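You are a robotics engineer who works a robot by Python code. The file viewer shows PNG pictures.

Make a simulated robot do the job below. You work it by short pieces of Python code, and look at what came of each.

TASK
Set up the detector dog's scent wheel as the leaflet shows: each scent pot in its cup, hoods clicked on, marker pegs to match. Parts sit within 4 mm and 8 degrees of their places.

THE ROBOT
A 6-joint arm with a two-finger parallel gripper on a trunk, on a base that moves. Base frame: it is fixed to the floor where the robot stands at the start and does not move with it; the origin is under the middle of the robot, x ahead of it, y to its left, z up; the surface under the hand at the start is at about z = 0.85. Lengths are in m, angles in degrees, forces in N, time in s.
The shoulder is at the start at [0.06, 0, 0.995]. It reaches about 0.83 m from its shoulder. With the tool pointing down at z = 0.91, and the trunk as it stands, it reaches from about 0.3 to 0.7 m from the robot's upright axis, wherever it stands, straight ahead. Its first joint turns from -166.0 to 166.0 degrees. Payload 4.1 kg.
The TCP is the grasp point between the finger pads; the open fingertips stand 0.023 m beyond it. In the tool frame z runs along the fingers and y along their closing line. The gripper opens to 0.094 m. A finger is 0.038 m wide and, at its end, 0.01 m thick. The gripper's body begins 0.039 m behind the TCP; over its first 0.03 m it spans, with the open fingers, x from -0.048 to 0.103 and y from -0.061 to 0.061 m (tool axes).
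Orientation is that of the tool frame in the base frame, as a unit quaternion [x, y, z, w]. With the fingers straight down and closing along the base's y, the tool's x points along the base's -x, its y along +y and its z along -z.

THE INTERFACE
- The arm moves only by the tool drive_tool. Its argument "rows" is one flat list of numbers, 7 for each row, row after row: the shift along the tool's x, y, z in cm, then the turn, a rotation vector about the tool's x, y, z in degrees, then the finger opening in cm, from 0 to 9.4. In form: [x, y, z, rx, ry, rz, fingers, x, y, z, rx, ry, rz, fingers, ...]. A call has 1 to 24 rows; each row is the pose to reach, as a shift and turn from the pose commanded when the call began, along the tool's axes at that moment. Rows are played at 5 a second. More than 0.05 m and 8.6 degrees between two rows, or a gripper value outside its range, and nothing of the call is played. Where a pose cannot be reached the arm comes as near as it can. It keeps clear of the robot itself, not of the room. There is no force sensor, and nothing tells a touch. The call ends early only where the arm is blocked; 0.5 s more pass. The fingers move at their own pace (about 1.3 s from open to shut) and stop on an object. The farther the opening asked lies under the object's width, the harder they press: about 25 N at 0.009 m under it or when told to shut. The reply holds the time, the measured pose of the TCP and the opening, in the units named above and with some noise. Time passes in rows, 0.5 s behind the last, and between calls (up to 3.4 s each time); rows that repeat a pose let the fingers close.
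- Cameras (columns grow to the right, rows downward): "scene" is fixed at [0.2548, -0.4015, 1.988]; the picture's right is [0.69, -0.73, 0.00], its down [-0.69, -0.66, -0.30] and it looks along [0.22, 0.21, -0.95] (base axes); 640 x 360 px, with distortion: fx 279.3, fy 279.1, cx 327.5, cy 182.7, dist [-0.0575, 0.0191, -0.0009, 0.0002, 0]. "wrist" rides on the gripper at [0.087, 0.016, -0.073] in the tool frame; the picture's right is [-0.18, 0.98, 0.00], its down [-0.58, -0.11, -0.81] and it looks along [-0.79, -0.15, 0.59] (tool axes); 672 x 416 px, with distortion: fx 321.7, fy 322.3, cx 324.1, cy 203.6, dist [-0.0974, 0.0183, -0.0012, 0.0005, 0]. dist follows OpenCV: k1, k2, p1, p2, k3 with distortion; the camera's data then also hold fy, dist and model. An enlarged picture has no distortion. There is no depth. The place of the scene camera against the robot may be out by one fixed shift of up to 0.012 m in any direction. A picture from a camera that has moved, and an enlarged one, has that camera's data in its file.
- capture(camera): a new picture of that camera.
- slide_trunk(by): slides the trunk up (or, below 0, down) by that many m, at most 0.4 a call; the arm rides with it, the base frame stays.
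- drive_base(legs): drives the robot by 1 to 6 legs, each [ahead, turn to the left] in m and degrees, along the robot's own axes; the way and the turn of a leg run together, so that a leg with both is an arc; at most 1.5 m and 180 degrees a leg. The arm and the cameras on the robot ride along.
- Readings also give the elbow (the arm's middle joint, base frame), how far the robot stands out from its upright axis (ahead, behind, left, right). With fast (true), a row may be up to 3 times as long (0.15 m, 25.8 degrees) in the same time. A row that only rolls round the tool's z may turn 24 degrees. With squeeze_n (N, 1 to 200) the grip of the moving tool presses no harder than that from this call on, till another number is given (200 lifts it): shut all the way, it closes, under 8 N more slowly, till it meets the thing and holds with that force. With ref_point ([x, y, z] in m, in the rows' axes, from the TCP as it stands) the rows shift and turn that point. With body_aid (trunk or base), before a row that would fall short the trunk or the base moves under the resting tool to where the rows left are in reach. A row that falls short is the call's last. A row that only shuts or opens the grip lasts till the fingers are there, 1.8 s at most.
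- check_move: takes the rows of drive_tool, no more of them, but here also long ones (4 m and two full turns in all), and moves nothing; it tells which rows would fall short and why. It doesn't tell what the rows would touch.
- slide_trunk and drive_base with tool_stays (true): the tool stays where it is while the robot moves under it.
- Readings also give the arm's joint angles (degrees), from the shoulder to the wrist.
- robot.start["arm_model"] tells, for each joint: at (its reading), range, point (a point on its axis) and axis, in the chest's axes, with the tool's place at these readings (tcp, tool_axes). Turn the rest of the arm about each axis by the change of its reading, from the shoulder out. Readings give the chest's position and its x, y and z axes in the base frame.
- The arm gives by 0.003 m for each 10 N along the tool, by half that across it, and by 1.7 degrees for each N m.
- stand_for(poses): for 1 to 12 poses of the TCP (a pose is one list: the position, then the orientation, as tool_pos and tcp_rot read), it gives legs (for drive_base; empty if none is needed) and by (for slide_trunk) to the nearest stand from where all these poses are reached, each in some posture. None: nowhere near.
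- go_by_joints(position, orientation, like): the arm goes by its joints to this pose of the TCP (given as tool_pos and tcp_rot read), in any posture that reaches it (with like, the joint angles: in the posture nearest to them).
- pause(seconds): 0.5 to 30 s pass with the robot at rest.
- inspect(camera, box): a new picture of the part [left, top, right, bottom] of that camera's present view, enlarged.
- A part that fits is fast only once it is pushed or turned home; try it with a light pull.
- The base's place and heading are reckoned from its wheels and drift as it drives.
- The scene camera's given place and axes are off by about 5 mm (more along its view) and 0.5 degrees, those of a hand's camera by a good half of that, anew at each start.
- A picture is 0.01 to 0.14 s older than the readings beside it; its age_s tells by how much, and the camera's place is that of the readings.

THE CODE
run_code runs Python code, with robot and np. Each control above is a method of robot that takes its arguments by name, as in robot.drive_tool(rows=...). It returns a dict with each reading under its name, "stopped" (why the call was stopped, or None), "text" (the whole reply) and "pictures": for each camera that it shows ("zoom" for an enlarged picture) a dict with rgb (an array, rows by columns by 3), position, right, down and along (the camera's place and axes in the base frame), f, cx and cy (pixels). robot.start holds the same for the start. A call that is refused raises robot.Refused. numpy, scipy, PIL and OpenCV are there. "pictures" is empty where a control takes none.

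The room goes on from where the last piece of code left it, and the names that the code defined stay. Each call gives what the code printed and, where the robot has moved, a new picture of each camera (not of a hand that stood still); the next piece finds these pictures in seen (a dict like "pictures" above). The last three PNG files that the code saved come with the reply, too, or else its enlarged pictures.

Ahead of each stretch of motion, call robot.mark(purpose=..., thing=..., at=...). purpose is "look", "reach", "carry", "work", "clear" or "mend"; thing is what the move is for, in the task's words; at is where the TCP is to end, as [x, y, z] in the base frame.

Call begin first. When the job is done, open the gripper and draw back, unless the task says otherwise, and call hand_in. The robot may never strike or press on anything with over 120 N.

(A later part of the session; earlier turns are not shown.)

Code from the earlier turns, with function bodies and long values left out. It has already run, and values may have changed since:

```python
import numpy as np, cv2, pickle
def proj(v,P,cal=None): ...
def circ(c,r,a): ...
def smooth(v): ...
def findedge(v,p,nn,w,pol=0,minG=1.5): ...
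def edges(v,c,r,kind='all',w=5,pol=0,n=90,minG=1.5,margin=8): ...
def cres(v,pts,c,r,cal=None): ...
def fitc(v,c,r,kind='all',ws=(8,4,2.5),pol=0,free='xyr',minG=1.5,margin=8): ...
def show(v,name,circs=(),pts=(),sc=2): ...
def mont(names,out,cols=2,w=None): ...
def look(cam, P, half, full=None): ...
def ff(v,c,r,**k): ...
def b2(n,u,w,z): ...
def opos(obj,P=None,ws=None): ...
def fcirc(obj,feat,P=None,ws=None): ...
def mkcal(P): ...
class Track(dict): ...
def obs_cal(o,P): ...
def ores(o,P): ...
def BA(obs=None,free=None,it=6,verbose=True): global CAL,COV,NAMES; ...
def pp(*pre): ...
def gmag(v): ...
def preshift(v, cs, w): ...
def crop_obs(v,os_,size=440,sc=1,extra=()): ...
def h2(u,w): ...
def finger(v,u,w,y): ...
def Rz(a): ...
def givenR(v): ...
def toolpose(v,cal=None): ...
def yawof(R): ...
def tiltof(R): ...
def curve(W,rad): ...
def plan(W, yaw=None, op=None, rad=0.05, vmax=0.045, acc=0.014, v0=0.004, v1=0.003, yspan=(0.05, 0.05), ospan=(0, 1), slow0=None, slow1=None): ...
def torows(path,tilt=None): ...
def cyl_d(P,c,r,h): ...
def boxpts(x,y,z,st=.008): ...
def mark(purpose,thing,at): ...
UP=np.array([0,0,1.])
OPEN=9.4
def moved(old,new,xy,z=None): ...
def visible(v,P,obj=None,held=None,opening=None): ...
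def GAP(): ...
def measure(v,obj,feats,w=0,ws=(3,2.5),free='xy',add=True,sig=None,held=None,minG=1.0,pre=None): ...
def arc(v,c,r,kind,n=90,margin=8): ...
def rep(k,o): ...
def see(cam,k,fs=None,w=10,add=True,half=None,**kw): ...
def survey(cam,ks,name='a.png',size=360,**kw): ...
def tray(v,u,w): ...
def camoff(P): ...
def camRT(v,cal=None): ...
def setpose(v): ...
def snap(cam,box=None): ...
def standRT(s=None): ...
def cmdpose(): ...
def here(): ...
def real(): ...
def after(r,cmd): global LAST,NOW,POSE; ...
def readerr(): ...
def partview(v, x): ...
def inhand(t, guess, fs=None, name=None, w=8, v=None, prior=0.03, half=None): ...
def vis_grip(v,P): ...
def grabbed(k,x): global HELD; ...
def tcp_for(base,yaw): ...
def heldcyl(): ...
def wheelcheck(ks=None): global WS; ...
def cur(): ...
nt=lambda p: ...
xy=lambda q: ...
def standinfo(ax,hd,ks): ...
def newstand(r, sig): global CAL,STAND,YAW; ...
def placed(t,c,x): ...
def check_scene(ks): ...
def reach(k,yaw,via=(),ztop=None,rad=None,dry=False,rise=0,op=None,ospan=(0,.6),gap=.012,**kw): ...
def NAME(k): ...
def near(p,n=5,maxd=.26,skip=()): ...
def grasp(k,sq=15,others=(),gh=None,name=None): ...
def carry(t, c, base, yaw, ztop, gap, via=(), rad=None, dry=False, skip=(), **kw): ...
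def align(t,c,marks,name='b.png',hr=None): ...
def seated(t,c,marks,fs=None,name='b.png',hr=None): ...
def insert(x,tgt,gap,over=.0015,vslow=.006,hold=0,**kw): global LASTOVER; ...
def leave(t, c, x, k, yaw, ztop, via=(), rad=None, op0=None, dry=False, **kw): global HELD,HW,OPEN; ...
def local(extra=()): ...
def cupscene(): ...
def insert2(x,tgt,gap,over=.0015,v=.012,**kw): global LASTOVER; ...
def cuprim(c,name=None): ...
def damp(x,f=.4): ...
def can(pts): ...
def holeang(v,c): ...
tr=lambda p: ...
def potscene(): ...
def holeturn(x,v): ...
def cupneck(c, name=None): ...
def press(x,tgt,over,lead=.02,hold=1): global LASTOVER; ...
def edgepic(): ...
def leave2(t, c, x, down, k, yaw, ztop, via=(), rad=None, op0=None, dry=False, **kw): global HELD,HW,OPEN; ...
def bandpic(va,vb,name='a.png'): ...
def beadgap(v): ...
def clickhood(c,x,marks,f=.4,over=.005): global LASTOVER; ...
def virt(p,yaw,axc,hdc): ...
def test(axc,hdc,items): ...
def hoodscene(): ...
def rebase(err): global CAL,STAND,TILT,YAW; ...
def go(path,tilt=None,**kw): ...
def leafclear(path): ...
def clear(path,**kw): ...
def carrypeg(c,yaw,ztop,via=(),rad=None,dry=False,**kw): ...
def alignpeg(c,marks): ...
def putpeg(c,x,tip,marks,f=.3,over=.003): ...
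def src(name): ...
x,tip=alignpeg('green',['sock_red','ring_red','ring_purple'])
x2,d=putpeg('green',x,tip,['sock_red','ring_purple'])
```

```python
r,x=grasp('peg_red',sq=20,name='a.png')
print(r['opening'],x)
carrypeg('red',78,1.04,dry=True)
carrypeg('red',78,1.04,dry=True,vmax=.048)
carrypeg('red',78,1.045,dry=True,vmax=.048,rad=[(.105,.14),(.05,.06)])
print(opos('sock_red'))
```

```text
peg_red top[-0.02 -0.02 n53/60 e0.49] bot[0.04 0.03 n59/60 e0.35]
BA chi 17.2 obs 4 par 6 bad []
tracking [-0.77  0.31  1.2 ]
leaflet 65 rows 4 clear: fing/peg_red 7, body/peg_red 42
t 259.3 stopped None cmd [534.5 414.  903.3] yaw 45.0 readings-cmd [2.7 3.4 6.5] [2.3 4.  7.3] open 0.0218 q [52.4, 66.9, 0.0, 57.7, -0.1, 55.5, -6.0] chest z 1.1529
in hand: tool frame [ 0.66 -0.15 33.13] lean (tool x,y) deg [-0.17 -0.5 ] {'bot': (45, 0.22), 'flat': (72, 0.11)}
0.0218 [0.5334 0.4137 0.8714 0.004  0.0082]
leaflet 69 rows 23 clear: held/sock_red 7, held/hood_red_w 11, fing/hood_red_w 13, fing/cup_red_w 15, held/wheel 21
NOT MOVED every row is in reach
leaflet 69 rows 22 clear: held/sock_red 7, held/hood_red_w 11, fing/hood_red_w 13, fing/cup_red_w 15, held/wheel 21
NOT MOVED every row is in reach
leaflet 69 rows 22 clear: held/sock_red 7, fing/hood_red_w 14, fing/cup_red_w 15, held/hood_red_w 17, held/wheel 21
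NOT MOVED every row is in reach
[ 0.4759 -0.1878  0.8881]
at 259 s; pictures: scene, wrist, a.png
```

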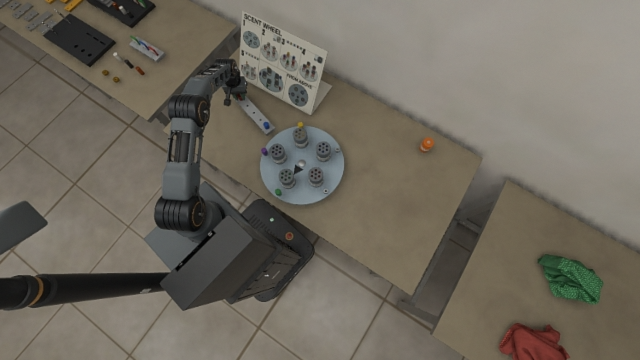

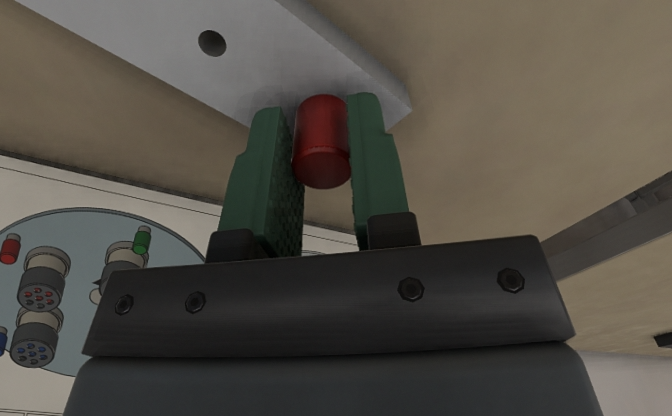

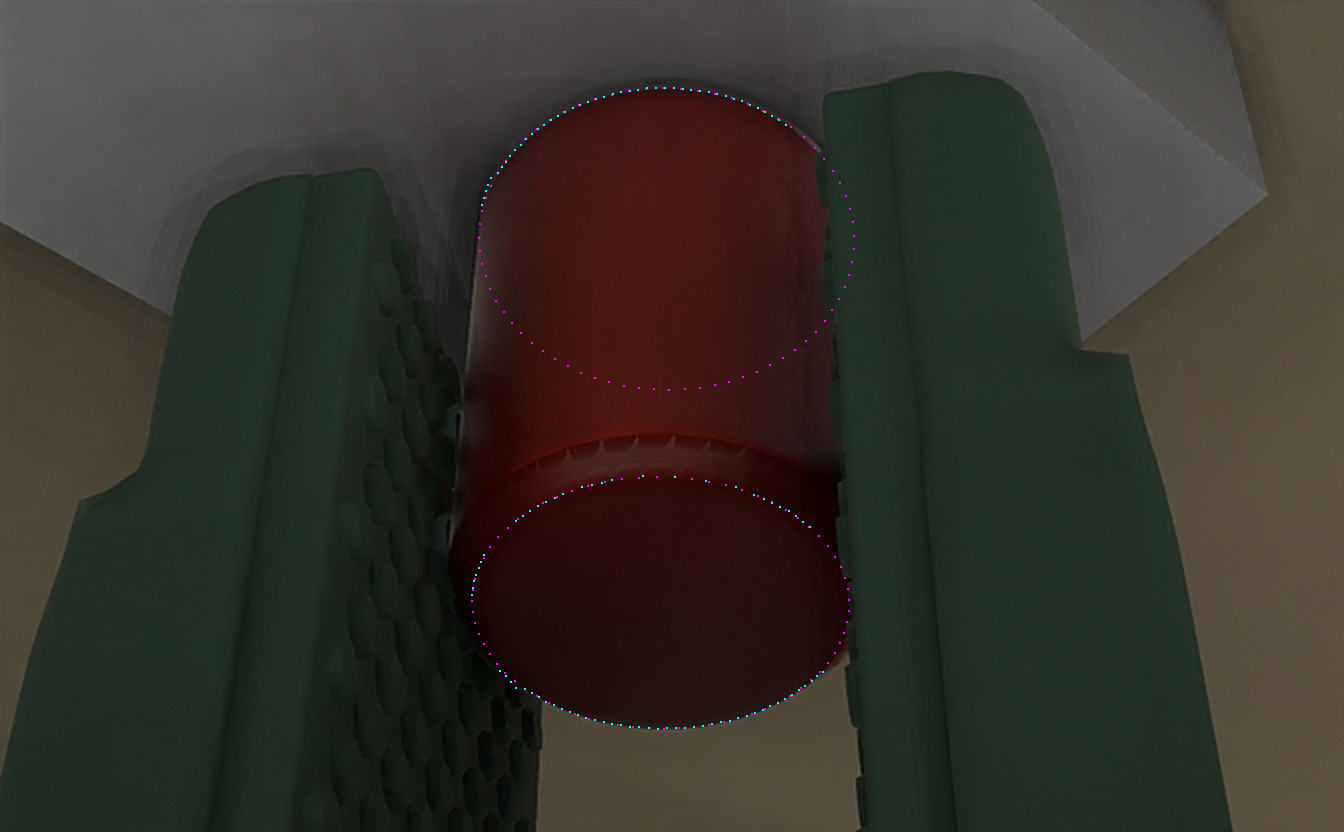

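```python
r=carrypeg('red',78,1.045,vmax=.047,rad=[(.105,.14),(.05,.06)])
x,tip=alignpeg('red',['sock_blue','ring_blue','ring_green'])
```

```text
leaflet 69 rows 23 clear: held/sock_red 7, fing/hood_red_w 14, fing/cup_red_w 15, held/hood_red_w 16, held/wheel 21
t 264.3 stopped None cmd [ 475.9 -187.1  956.2] yaw 78.0 readings-cmd [7.5 3.1 5.5] [6.6 4.3 5. ] open 0.0218 q [120.3, 38.9, 0.0, 102.4, 0.1, 38.8, -106.7] chest z 1.1529
wheel turn deg [('blue', -0.03)]
sock_red top_in[1.21 -0.99 n61/77 e0.39] top_out[1.24 -1.04 n42/69 e0.39] low_out[1.19 -1.18 n48/60 e0.40]
ring_green top_in[0.29 -0.99 n20/20 e0.07] top_out[0.22 -0.91 n38/38 e0.25] low_out[0.23 -1.13 n34/34 e0.13]
BA chi 287.9 obs 61 par 70 bad [('peg_blue', 'top', 'w', 104, np.float64(3.6)), ('ring_purple', 'top_out', 'w', 107, np.float64(3.3))]
BA chi 10.1 obs 6 par 6 bad []
po111.0 -0.66(0.16); po111.1 1.17(0.08); po111.2 -1.11(0.16); po111.3 3.23(0.71); po111.4 1.31(0.97); po111.5 -2.41(0.39); st6.0 78.23(0.00); st6.1 -23.99(0.00); st6.2 1605.15(0.00); st6.3 164.28(0.00)
in hand: tool frame [ 0.68 -0.1  33.03] lean (tool x,y) deg [-0.12 -0.5 ] {'bot': (40, 0.16), 'flat': (78, 0.11)}
sock_red top_out[0.03 0.00 n71/75 e0.24] top_in[0.03 0.01 n73/77 e0.12] low_out[0.01 -0.05 n48/60 e0.14]
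pin tip - socket [-1.09  1.59  8.06] lean [0.17 0.59] tracking [-0.56  1.32 -0.89]
at 264 s; pictures: scene, wrist, a.png, b.png
```

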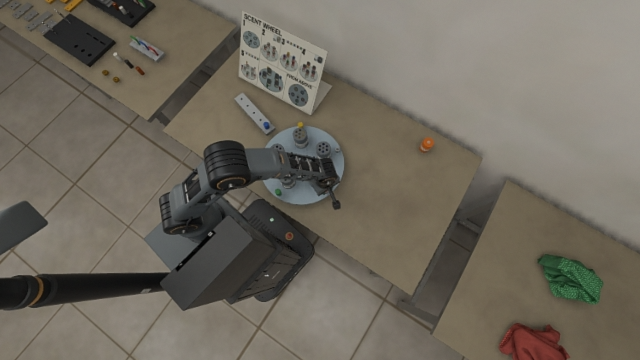

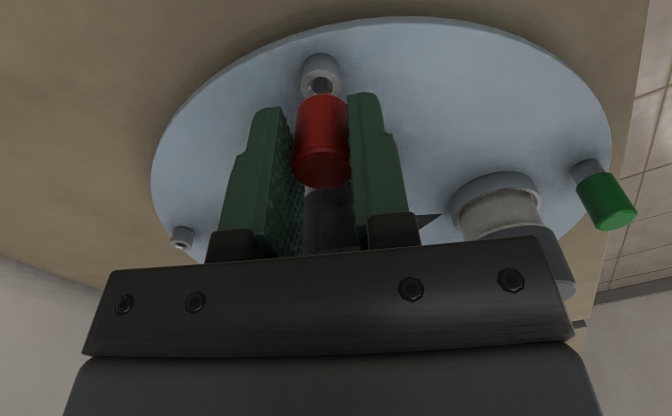

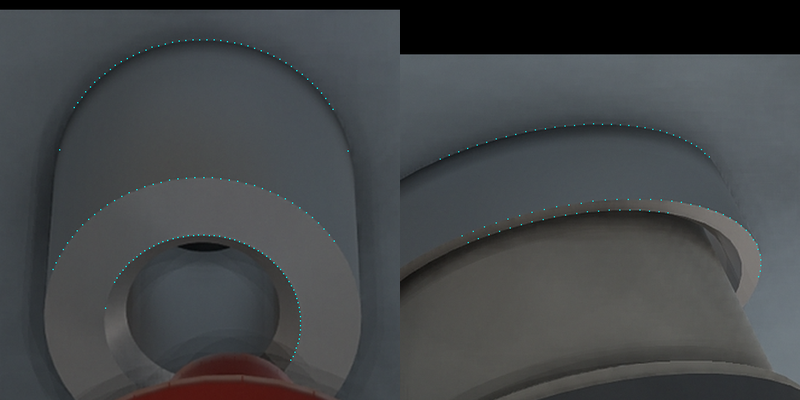

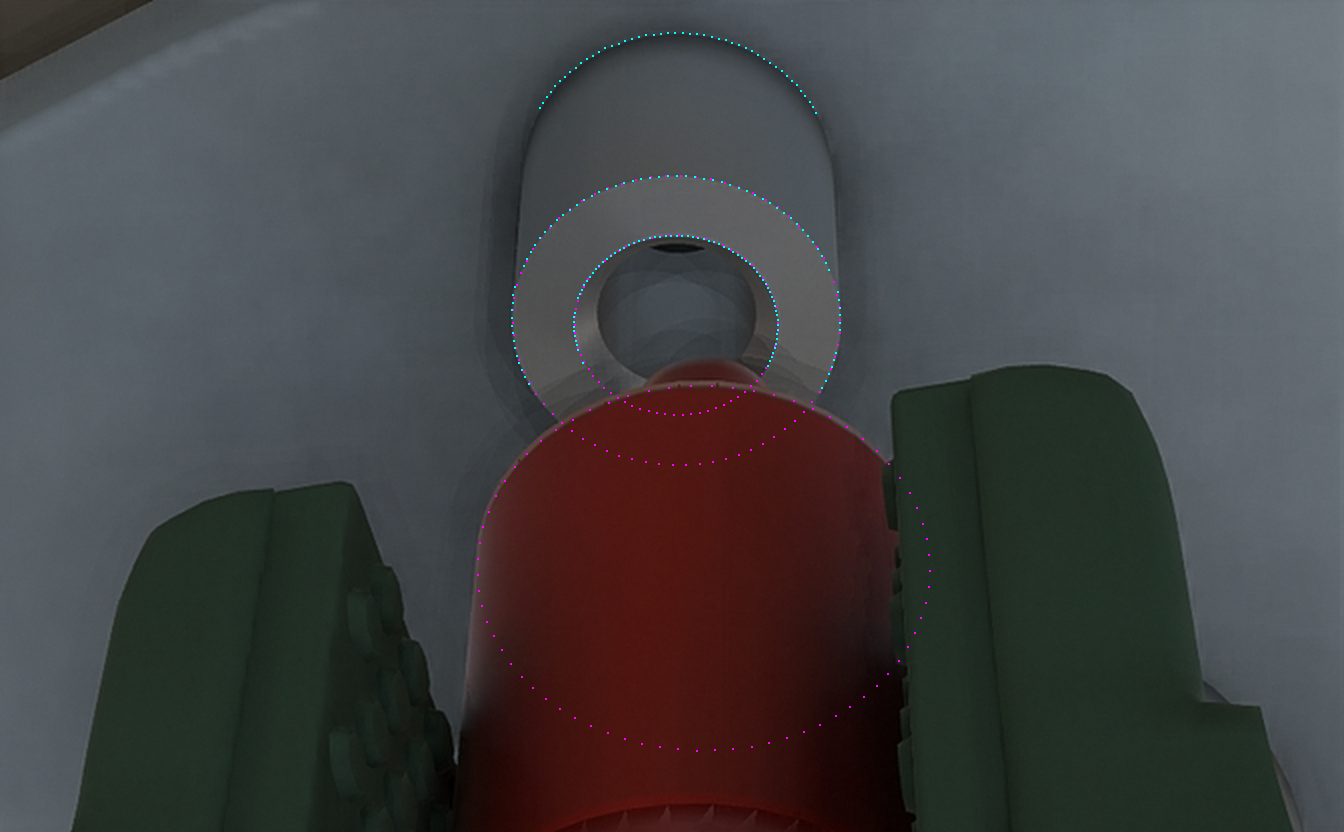

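```python
x2,d=putpeg('red',x,tip,['sock_blue','ring_green'],f=.2)
wheelcheck()
```

```text
insert by [  0.97  -1.33 -20.06] lean [0.17 0.59]
t 265.7 stopped None cmd [ 476.6 -188.3  933. ] yaw 78.0 readings-cmd [7.4 3.5 9.1] [8.7 4.2 8.3] open 0.0218 q [120.5, 41.8, 0.0, 101.5, 0.2, 36.8, -106.9] chest z 1.1531
sock_red low_out[-0.02 0.74 n32/53 e0.47]
ring_green top_in[0.21 -0.29 n20/20 e0.07] top_out[0.19 -0.21 n36/38 e0.18] low_out[0.10 -0.19 n35/35 e0.10]
BA chi 6.7 obs 4 par 6 bad []
po112.0 -0.71(0.29); po112.1 0.06(0.14); po112.2 1.95(0.43); po112.3 5.68(2.03); po112.4 2.15(1.77); po112.5 -3.74(0.84)
in hand: tool frame [ 0.73 -0.29 33.1 ] lean (tool x,y) deg [-0.27 -0.16] {'bot': (46, 0.27), 'flat': (78, 0.11)}
part - place [ 0.16 -0.75 14.17] lean [0.09 0.34]
wheel turn deg [('blue', -0.04)]
at 266 s; pictures: scene, wrist, b.png
```

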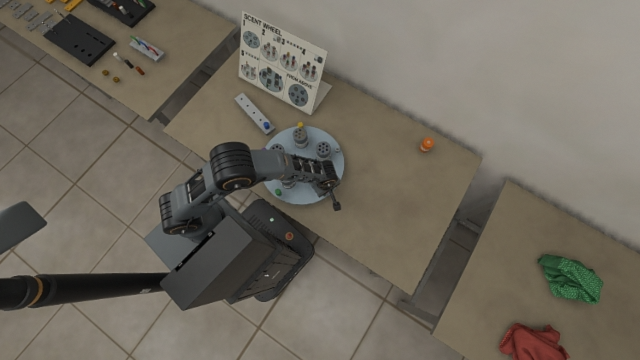

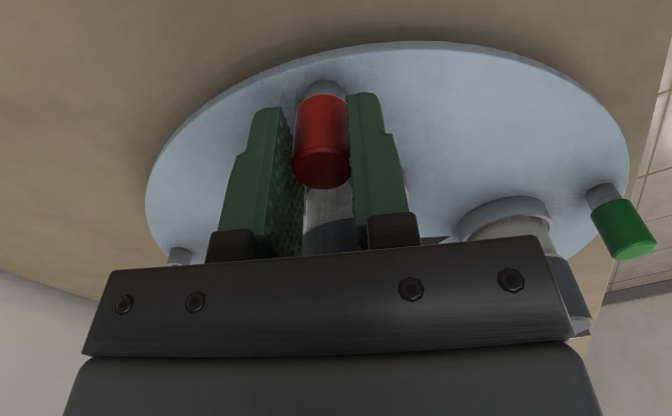

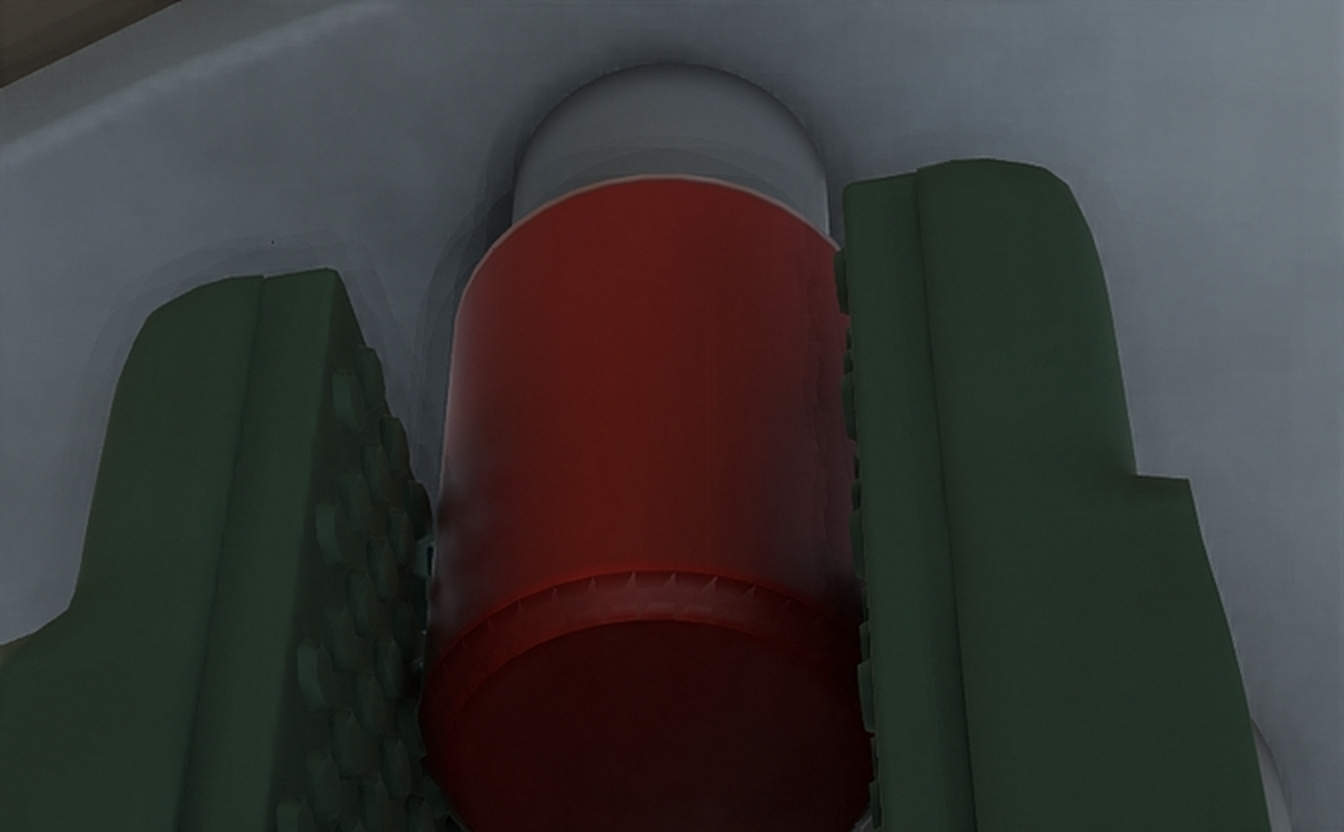

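```python
for yw,zt in ((85,1.03),(100,1.03),(100,1.04),(100,1.025)):
    print(yw,zt); leave('peg','red',x2,'peg_blue',yw,zt,rad=[(.04,.05),(.07,.06)],dry=True)
```

```text
85 1.03
leaflet 141 rows 18 clear: fing/peg_red_w 7, body/hood_red_w 9, fing/peg_blue 13, fing/sock_red 15, fing/hood_red_w 17
NOT MOVED every row is in reach
100 1.03
leaflet 149 rows 18 clear: fing/peg_red_w 7, body/hood_red_w 9, fing/peg_blue 13, fing/sock_red 15, fing/hood_red_w 17
NOT MOVED every row is in reach
100 1.04
leaflet 149 rows 18 clear: fing/peg_red_w 7, body/hood_red_w 9, fing/peg_blue 13, fing/sock_red 15, fing/hood_red_w 17
NOT MOVED every row is in reach
100 1.025
leaflet 149 rows 17 clear: fing/peg_red_w 7, body/hood_red_w 10, fing/peg_blue 13, fing/sock_red 15, fing/hood_red_w 16
NOT MOVED every row is in reach
at 266 s; pictures: scene, wrist
```

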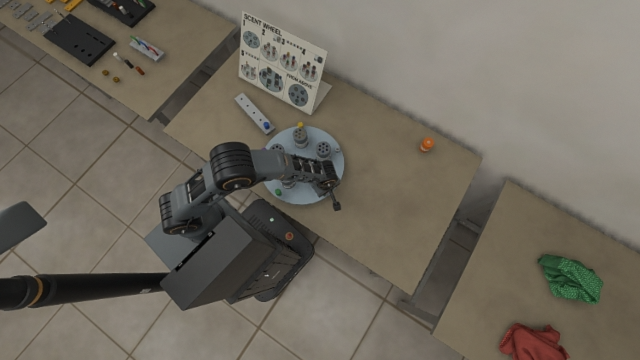

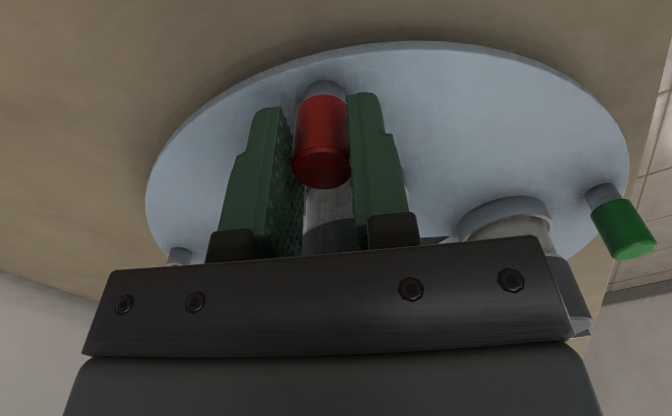

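```python
r=leave('peg','red',x2,'peg_blue',92,1.035,rad=[(.04,.05),(.07,.06)])
survey('wrist',['peg_blue'],w=30,name='a.png'); local(['st'])
print(opos('peg_blue'),here()[0])
p,y,R=here();print('clearance at grip');clear([(opos('peg_blue')+UP*.04,y,3.8),(opos('peg_blue')+UP*.033,y,3.8)])
```

```text
leaflet 144 rows 18 clear: fing/peg_red_w 7, body/hood_red_w 9, fing/peg_blue 13, fing/sock_red 15, fing/hood_red_w 17
t 266.7 stopped None cmd [ 476.6 -188.3  933. ] yaw 78.0 readings-cmd [6.4 1.5 6.9] [8.4 2.6 6.2] open 0.0374 q [120.5, 42.2, 0.0, 101.5, 0.2, 36.4, -106.9] chest z 1.1529
t 270.7 stopped None cmd [516.3 215.2 934.5] yaw 92.0 readings-cmd [3.9 3.9 6. ] [4.6 4.3 4.8] open 0.0374 q [69.7, 44.0, 0.0, 97.4, 0.1, 38.6, -70.3] chest z 1.1529
peg_blue top[0.58 -0.06 n44/60 e0.47] bot[0.54 -0.35 n50/60 e0.24]
BA chi 297.9 obs 67 par 82 bad [('peg_blue', 'top', 'w', 104, np.float64(3.6)), ('ring_purple', 'top_out', 'w', 107, np.float64(3.2))]
[0.5163 0.2152 0.8705] [0.5162 0.2153 0.9345]
clearance at grip
leaflet 129 rows 2 clear: fing/peg_blue 7, body/hood_purple_w 12, body/pot_purple_w 23, body/cup_purple_w 24, body/peg_yellow_w 28
at 271 s; pictures: scene, wrist, a.png
```

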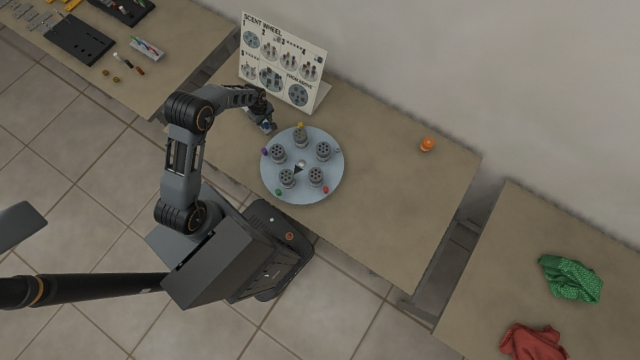

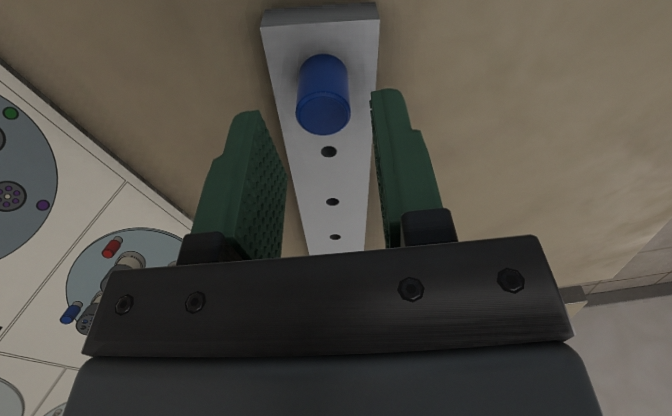

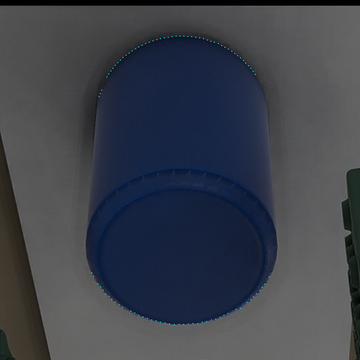

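```python
r,x=grasp('peg_blue',sq=20,name='a.png')
print(r['opening'],x)
carrypeg('blue',145,1.04,dry=True,rad=[(.08,.06),(.05,.06)])
carrypeg('blue',150,1.045,dry=True,rad=[(.08,.06),(.05,.06)])
carrypeg('blue',150,1.04,dry=True,rad=[(.10,.07),(.05,.06)])
print(opos('sock_blue'))
```

```text
peg_blue top[-0.03 0.03 n55/60 e0.48] bot[-0.01 -0.01 n53/60 e0.29]
BA chi 9.4 obs 4 par 6 bad []
tracking [-0.37  0.67 -0.66]
leaflet 130 rows 4 clear: fing/peg_blue 7, body/hood_purple_w 12, body/cup_purple_w 24, body/pot_purple_w 24, body/peg_yellow_w 28
t 272.8 stopped None cmd [516.7 214.6 905.2] yaw 92.0 readings-cmd [3.3 2.4 7. ] [4.  3.  6.1] open 0.0218 q [69.8, 47.8, 0.0, 96.6, 0.1, 35.6, -70.5] chest z 1.1529
in hand: tool frame [-0.21 -0.24 34.7 ] lean (tool x,y) deg [-0.08 -0.12] {'bot': (46, 0.18), 'flat': (73, 0.19)}
0.0218 [ 0.5166  0.2155  0.8698 -0.0015  0.0021]
leaflet 134 rows 18 clear: held/sock_blue 7, fing/hood_blue_w 13, body/hood_purple_w 14, fing/cup_blue_w 14, held/hood_blue_w 15
NOT MOVED every row is in reach
leaflet 134 rows 18 clear: held/sock_blue 7, body/hood_purple_w 14, fing/hood_blue_w 15, fing/cup_blue_w 15, held/hood_blue_w 18
NOT MOVED every row is in reach
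leaflet 134 rows 18 clear: held/sock_blue 7, body/hood_purple_w 14, fing/hood_blue_w 14, held/hood_blue_w 15, fing/cup_blue_w 15
NOT MOVED every row is in reach
[ 0.6422 -0.0978  0.8881]
at 273 s; pictures: scene, wrist, a.png
```

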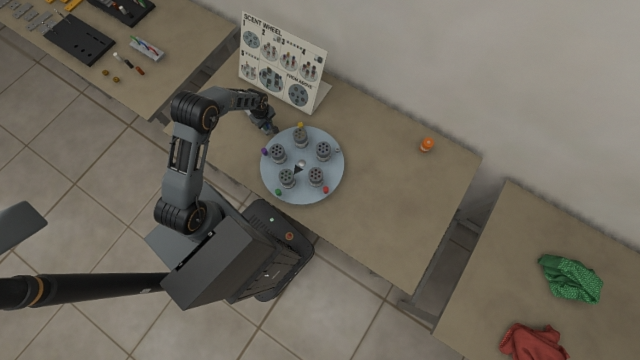

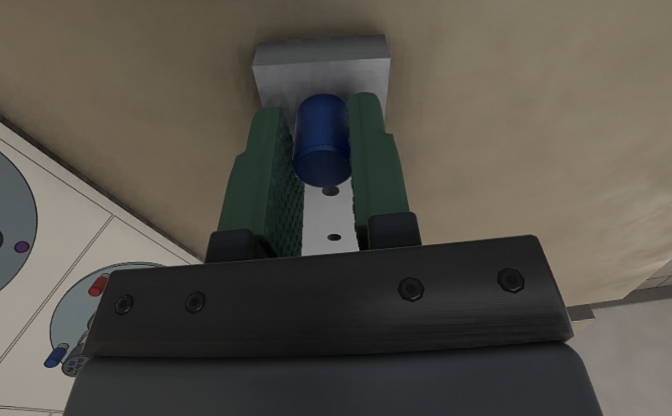

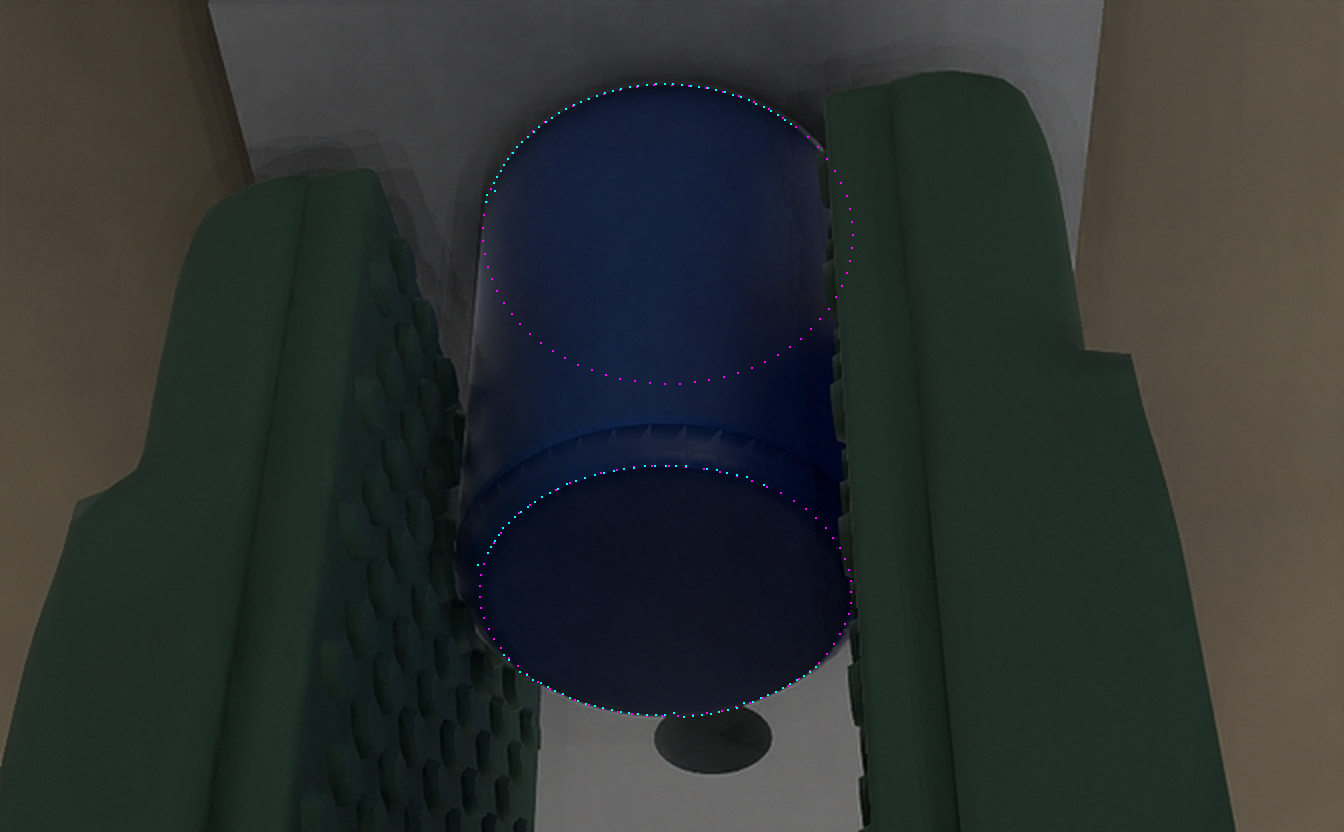

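```python
r=carrypeg('blue',150,1.045,rad=[(.08,.06),(.05,.06)])
x,tip=alignpeg('blue',['ring_red','ring_yellow'])
```

```text
leaflet 134 rows 18 clear: held/sock_blue 7, body/hood_purple_w 14, fing/hood_blue_w 15, fing/cup_blue_w 15, held/hood_blue_w 18
t 276.8 stopped None cmd [642.3 -98.1 957.8] yaw 150.0 readings-cmd [6.3 3.  6.1] [8.8 4.1 4.8] open 0.0218 q [104.8, 58.2, 0.0, 64.6, 0.3, 57.0, -163.3] chest z 1.1529
wheel turn deg []
sock_blue top_in[1.01 -0.31 n77/77 e0.25] top_out[1.03 -0.30 n62/69 e0.32] low_out[0.97 -0.43 n35/60 e0.37]
ring_red top_out[0.14 -0.73 n29/35 e0.32] low_out[0.44 -0.69 n34/34 e0.25]
BA chi 322.5 obs 74 par 88 bad [('peg_blue', 'top', 'w', 104, np.float64(3.7)), ('ring_purple', 'top_out', 'w', 107, np.float64(3.2))]
BA chi 19.3 obs 5 par 6 bad []
po116.0 -1.18(0.07); po116.1 0.21(0.16); po116.2 -0.50(0.16); po116.3 2.11(0.99); po116.4 -0.64(0.68); po116.5 -0.99(0.40); st6.0 77.95(0.00); st6.1 -23.73(0.00); st6.2 1604.73(0.00); st6.3 164.15(0.00)
in hand: tool frame [-0.41 -0.2  35.24] lean (tool x,y) deg [-1.01 -1.13] {'bot': (42, 0.28), 'flat': (66, 0.32)}
sock_blue top_out[0.04 0.03 n70/70 e0.20] top_in[0.04 0.02 n72/77 e0.07] low_out[-0.23 -0.06 n31/60 e0.50]
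pin tip - socket [-1.35  0.27  7.99] lean [-1.36 -0.35] tracking [-1.08  0.43 -0.42]
at 277 s; pictures: scene, wrist, a.png, b.png
```

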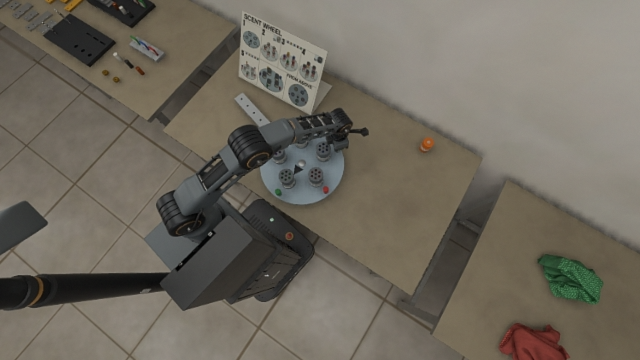

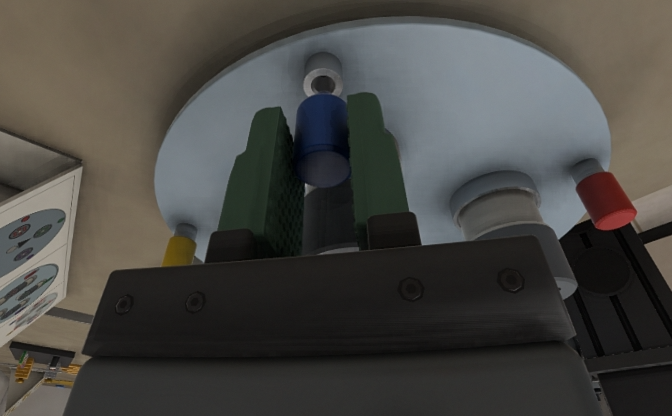

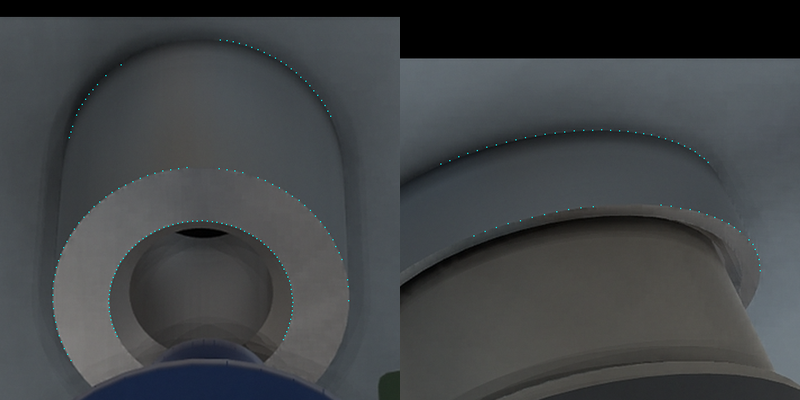

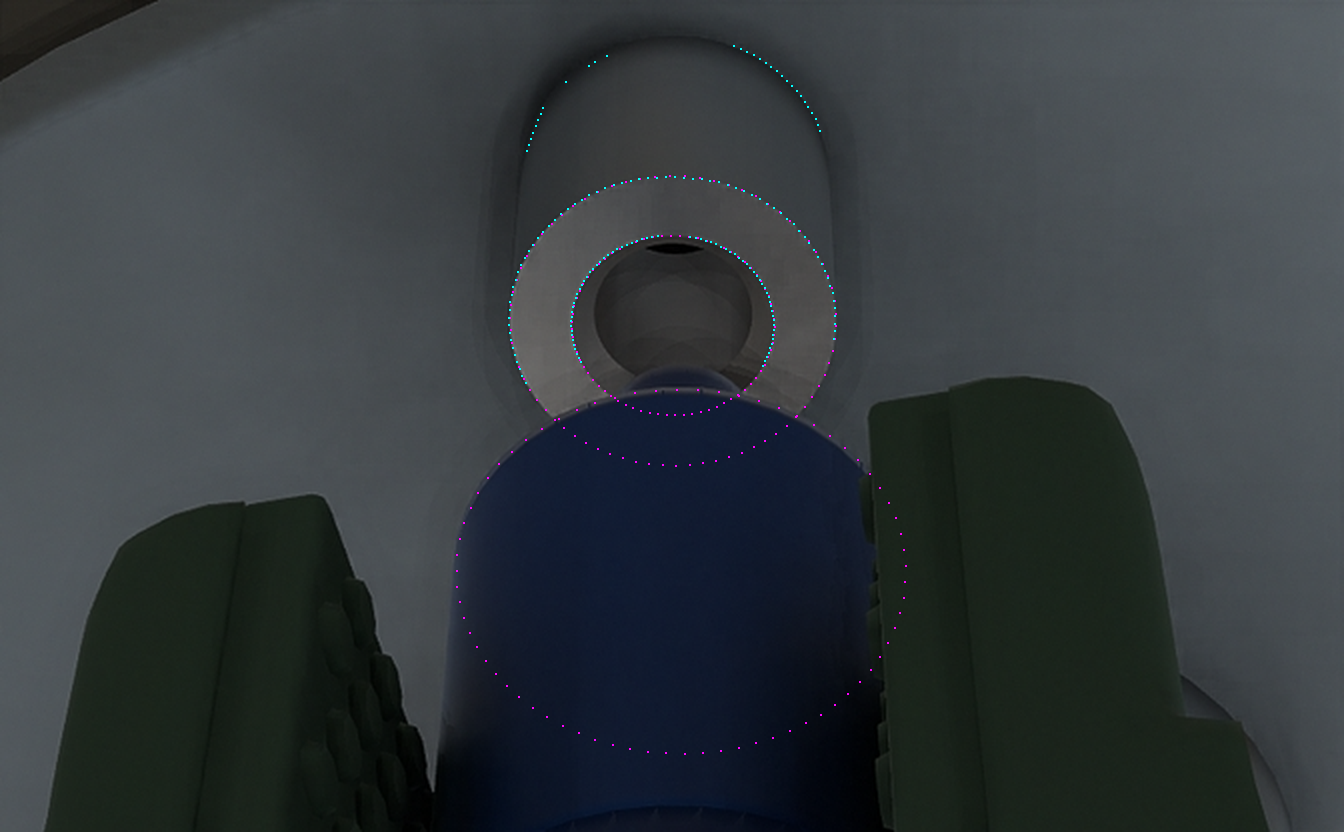

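```python
x[2]+=.0004
x2,d=putpeg('blue',x,tip,['ring_red'],f=.25)
```

```text
insert by [  1.08  -0.16 -20.39] lean [-1.36 -0.35]
t 278.1 stopped None cmd [643.2 -98.3 934.3] yaw 150.0 readings-cmd [ 7.1  3.6 10.2] [6.3 3.9 9.3] open 0.0218 q [104.8, 60.7, 0.0, 63.6, 0.3, 55.5, -163.3] chest z 1.153
sock_blue low_out[-0.51 0.29 n26/54 e0.54]
ring_red top_out[-0.39 -0.00 n29/36 e0.24] low_out[-0.24 0.01 n34/34 e0.23]
BA chi 7.8 obs 3 par 6 bad []
po117.0 -0.59(0.15); po117.1 -0.18(0.31); po117.2 2.15(0.45); po117.3 3.02(2.07); po117.4 1.34(1.91); po117.5 -2.29(0.90)
in hand: tool frame [-0.26 -0.22 34.79] lean (tool x,y) deg [-0.12 -0.28] {'bot': (46, 0.18), 'flat': (71, 0.13)}
part - place [ 0.26  0.12 13.87] lean [-0.13  0.11]
at 278 s; pictures: scene, wrist, b.png
```

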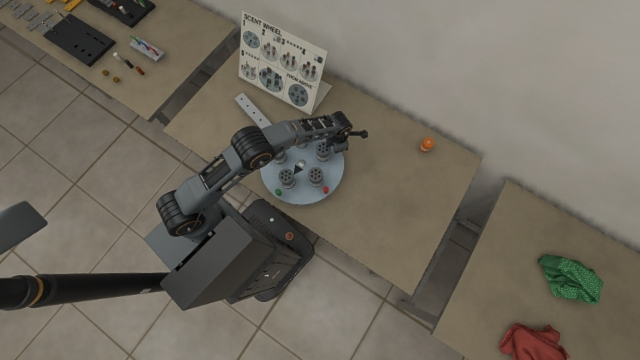

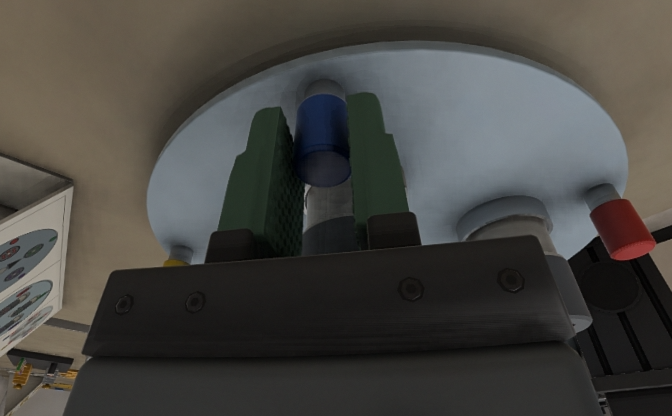

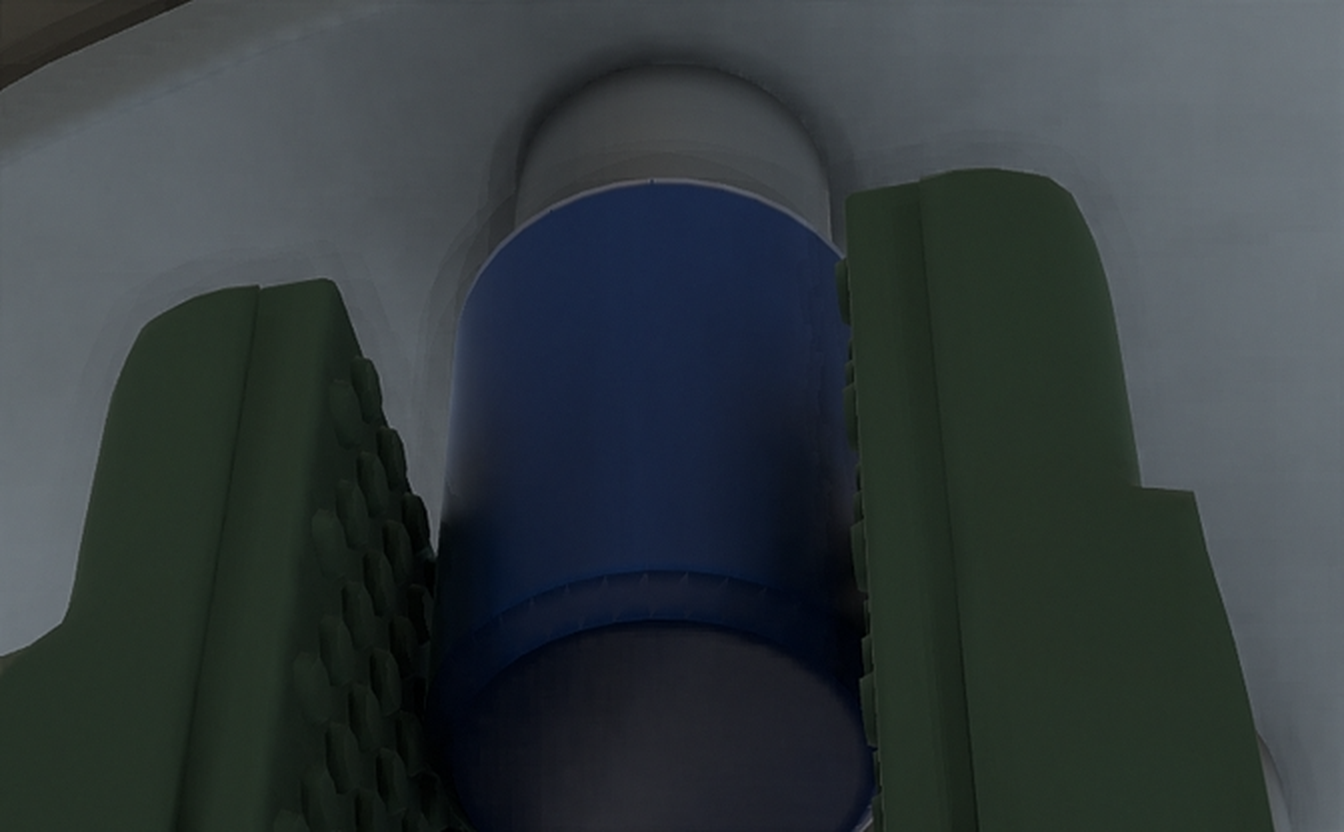

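```python
placed('peg','blue',x2);HELD=None;HW=0
p,y,R=here();o0=OPEN;OPEN=3.8
end=np.r_[p[:2],1.14]
path=plan([(p+end)/2,end],op=9.0,ospan=(.35,1.0))
dd=clear(path);print(robot.check_move(rows=torows(path))['text'])
OPEN=o0
assert dd>.003
mark('clear','blue marker peg',end)
go([(p,y,3.8)])
r=go(path)
print(r['text'])
```

```text
leaflet 197 rows 8 clear: fing/peg_blue_w 7, body/hood_blue_w 10, fing/sock_blue 16, fing/hood_blue_w 18, fing/cup_blue_w 18
every row is in reach
t 279.1 stopped None cmd [643.2 -98.3 934.3] yaw 150.0 readings-cmd [7.4 2.8 4.3] [6.6 3.2 5.2] open 0.0378 q [104.8, 61.0, 0.0, 63.7, 0.3, 55.1, -163.3] chest z 1.1522
t 281.1 stopped None cmd [ 643.2  -98.3 1140. ] yaw 150.0 readings-cmd [7.1 2.9 6.2] [6.1 4.1 5.2] open 0.0902 q [104.8, 46.0, 0.0, 54.7, 0.2, 79.0, -163.1] chest z 1.1522
t: 281.1
tool_pos: [0.6402, -0.0981, 1.1393]
tcp_rot: [0.966, -0.258, 0.002, -0.001]
opening: 0.0902
joint angles: [104.8, 46.0, 0.0, 54.7, 0.2, 79.0, -163.1]
elbow: [0.3122, -0.0225, 1.3458]
joints allow a turn about the tool's z of: [330.0, -10.0]
trunk travel left (down, up): [-0.583, 0.007]
robot x, y, heading: [0.0706, -0.0217, 92.0]
stands out: [0.255, 0.256, 0.272, 0.661]
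chest position: [0.0689, -0.0251, 1.1522]
chest axes: [[-0.0292, 0.9996, 0.0001], [-0.9996, -0.0292, 0.0001], [0.0001, -0.0001, 1.0]]
at 281 s; pictures: scene, wrist
```

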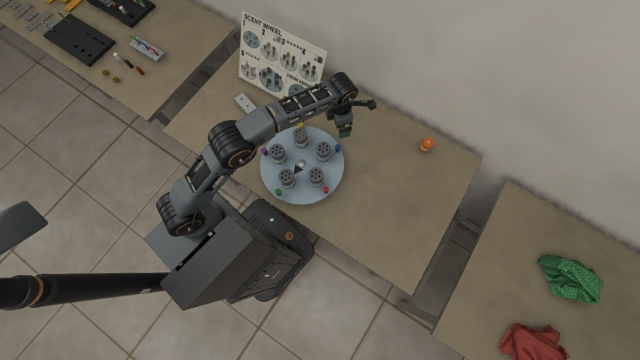

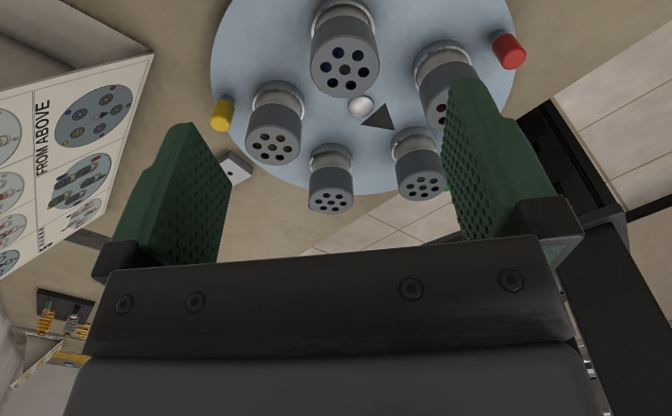

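```python
from PIL import Image
a=robot.inspect(camera='scene',box=[232,116,372,212])['pictures']['zoom']['rgb']
Image.fromarray(a).resize((a.shape[1]*2,a.shape[0]*2),Image.LANCZOS).save('a.png')
b=robot.inspect(camera='wrist',box=[195,0,545,220])['pictures']['zoom']['rgb']
Image.fromarray(b).resize((b.shape[1]*2,b.shape[0]*2),Image.LANCZOS).save('b.png')
c_=robot.inspect(camera='wrist',box=[10,70,170,170])['pictures']['zoom']['rgb']
Image.fromarray(c_).resize((c_.shape[1]*2,c_.shape[0]*2),Image.LANCZOS).save('c.png')
print(src('hoodscene')[1]);print(src('check_scene')[1])
```

```text
Traceback (most recent call last):
  File "code110", line 8, in <module>
    print(src('hoodscene')[1]);print(src('check_scene')[1])
          ~~~~~~~~~~~~~~~~^^^
TypeError: 'NoneType' object is not subscriptable
at 281 s; pictures: a.png, b.png, c.png
```

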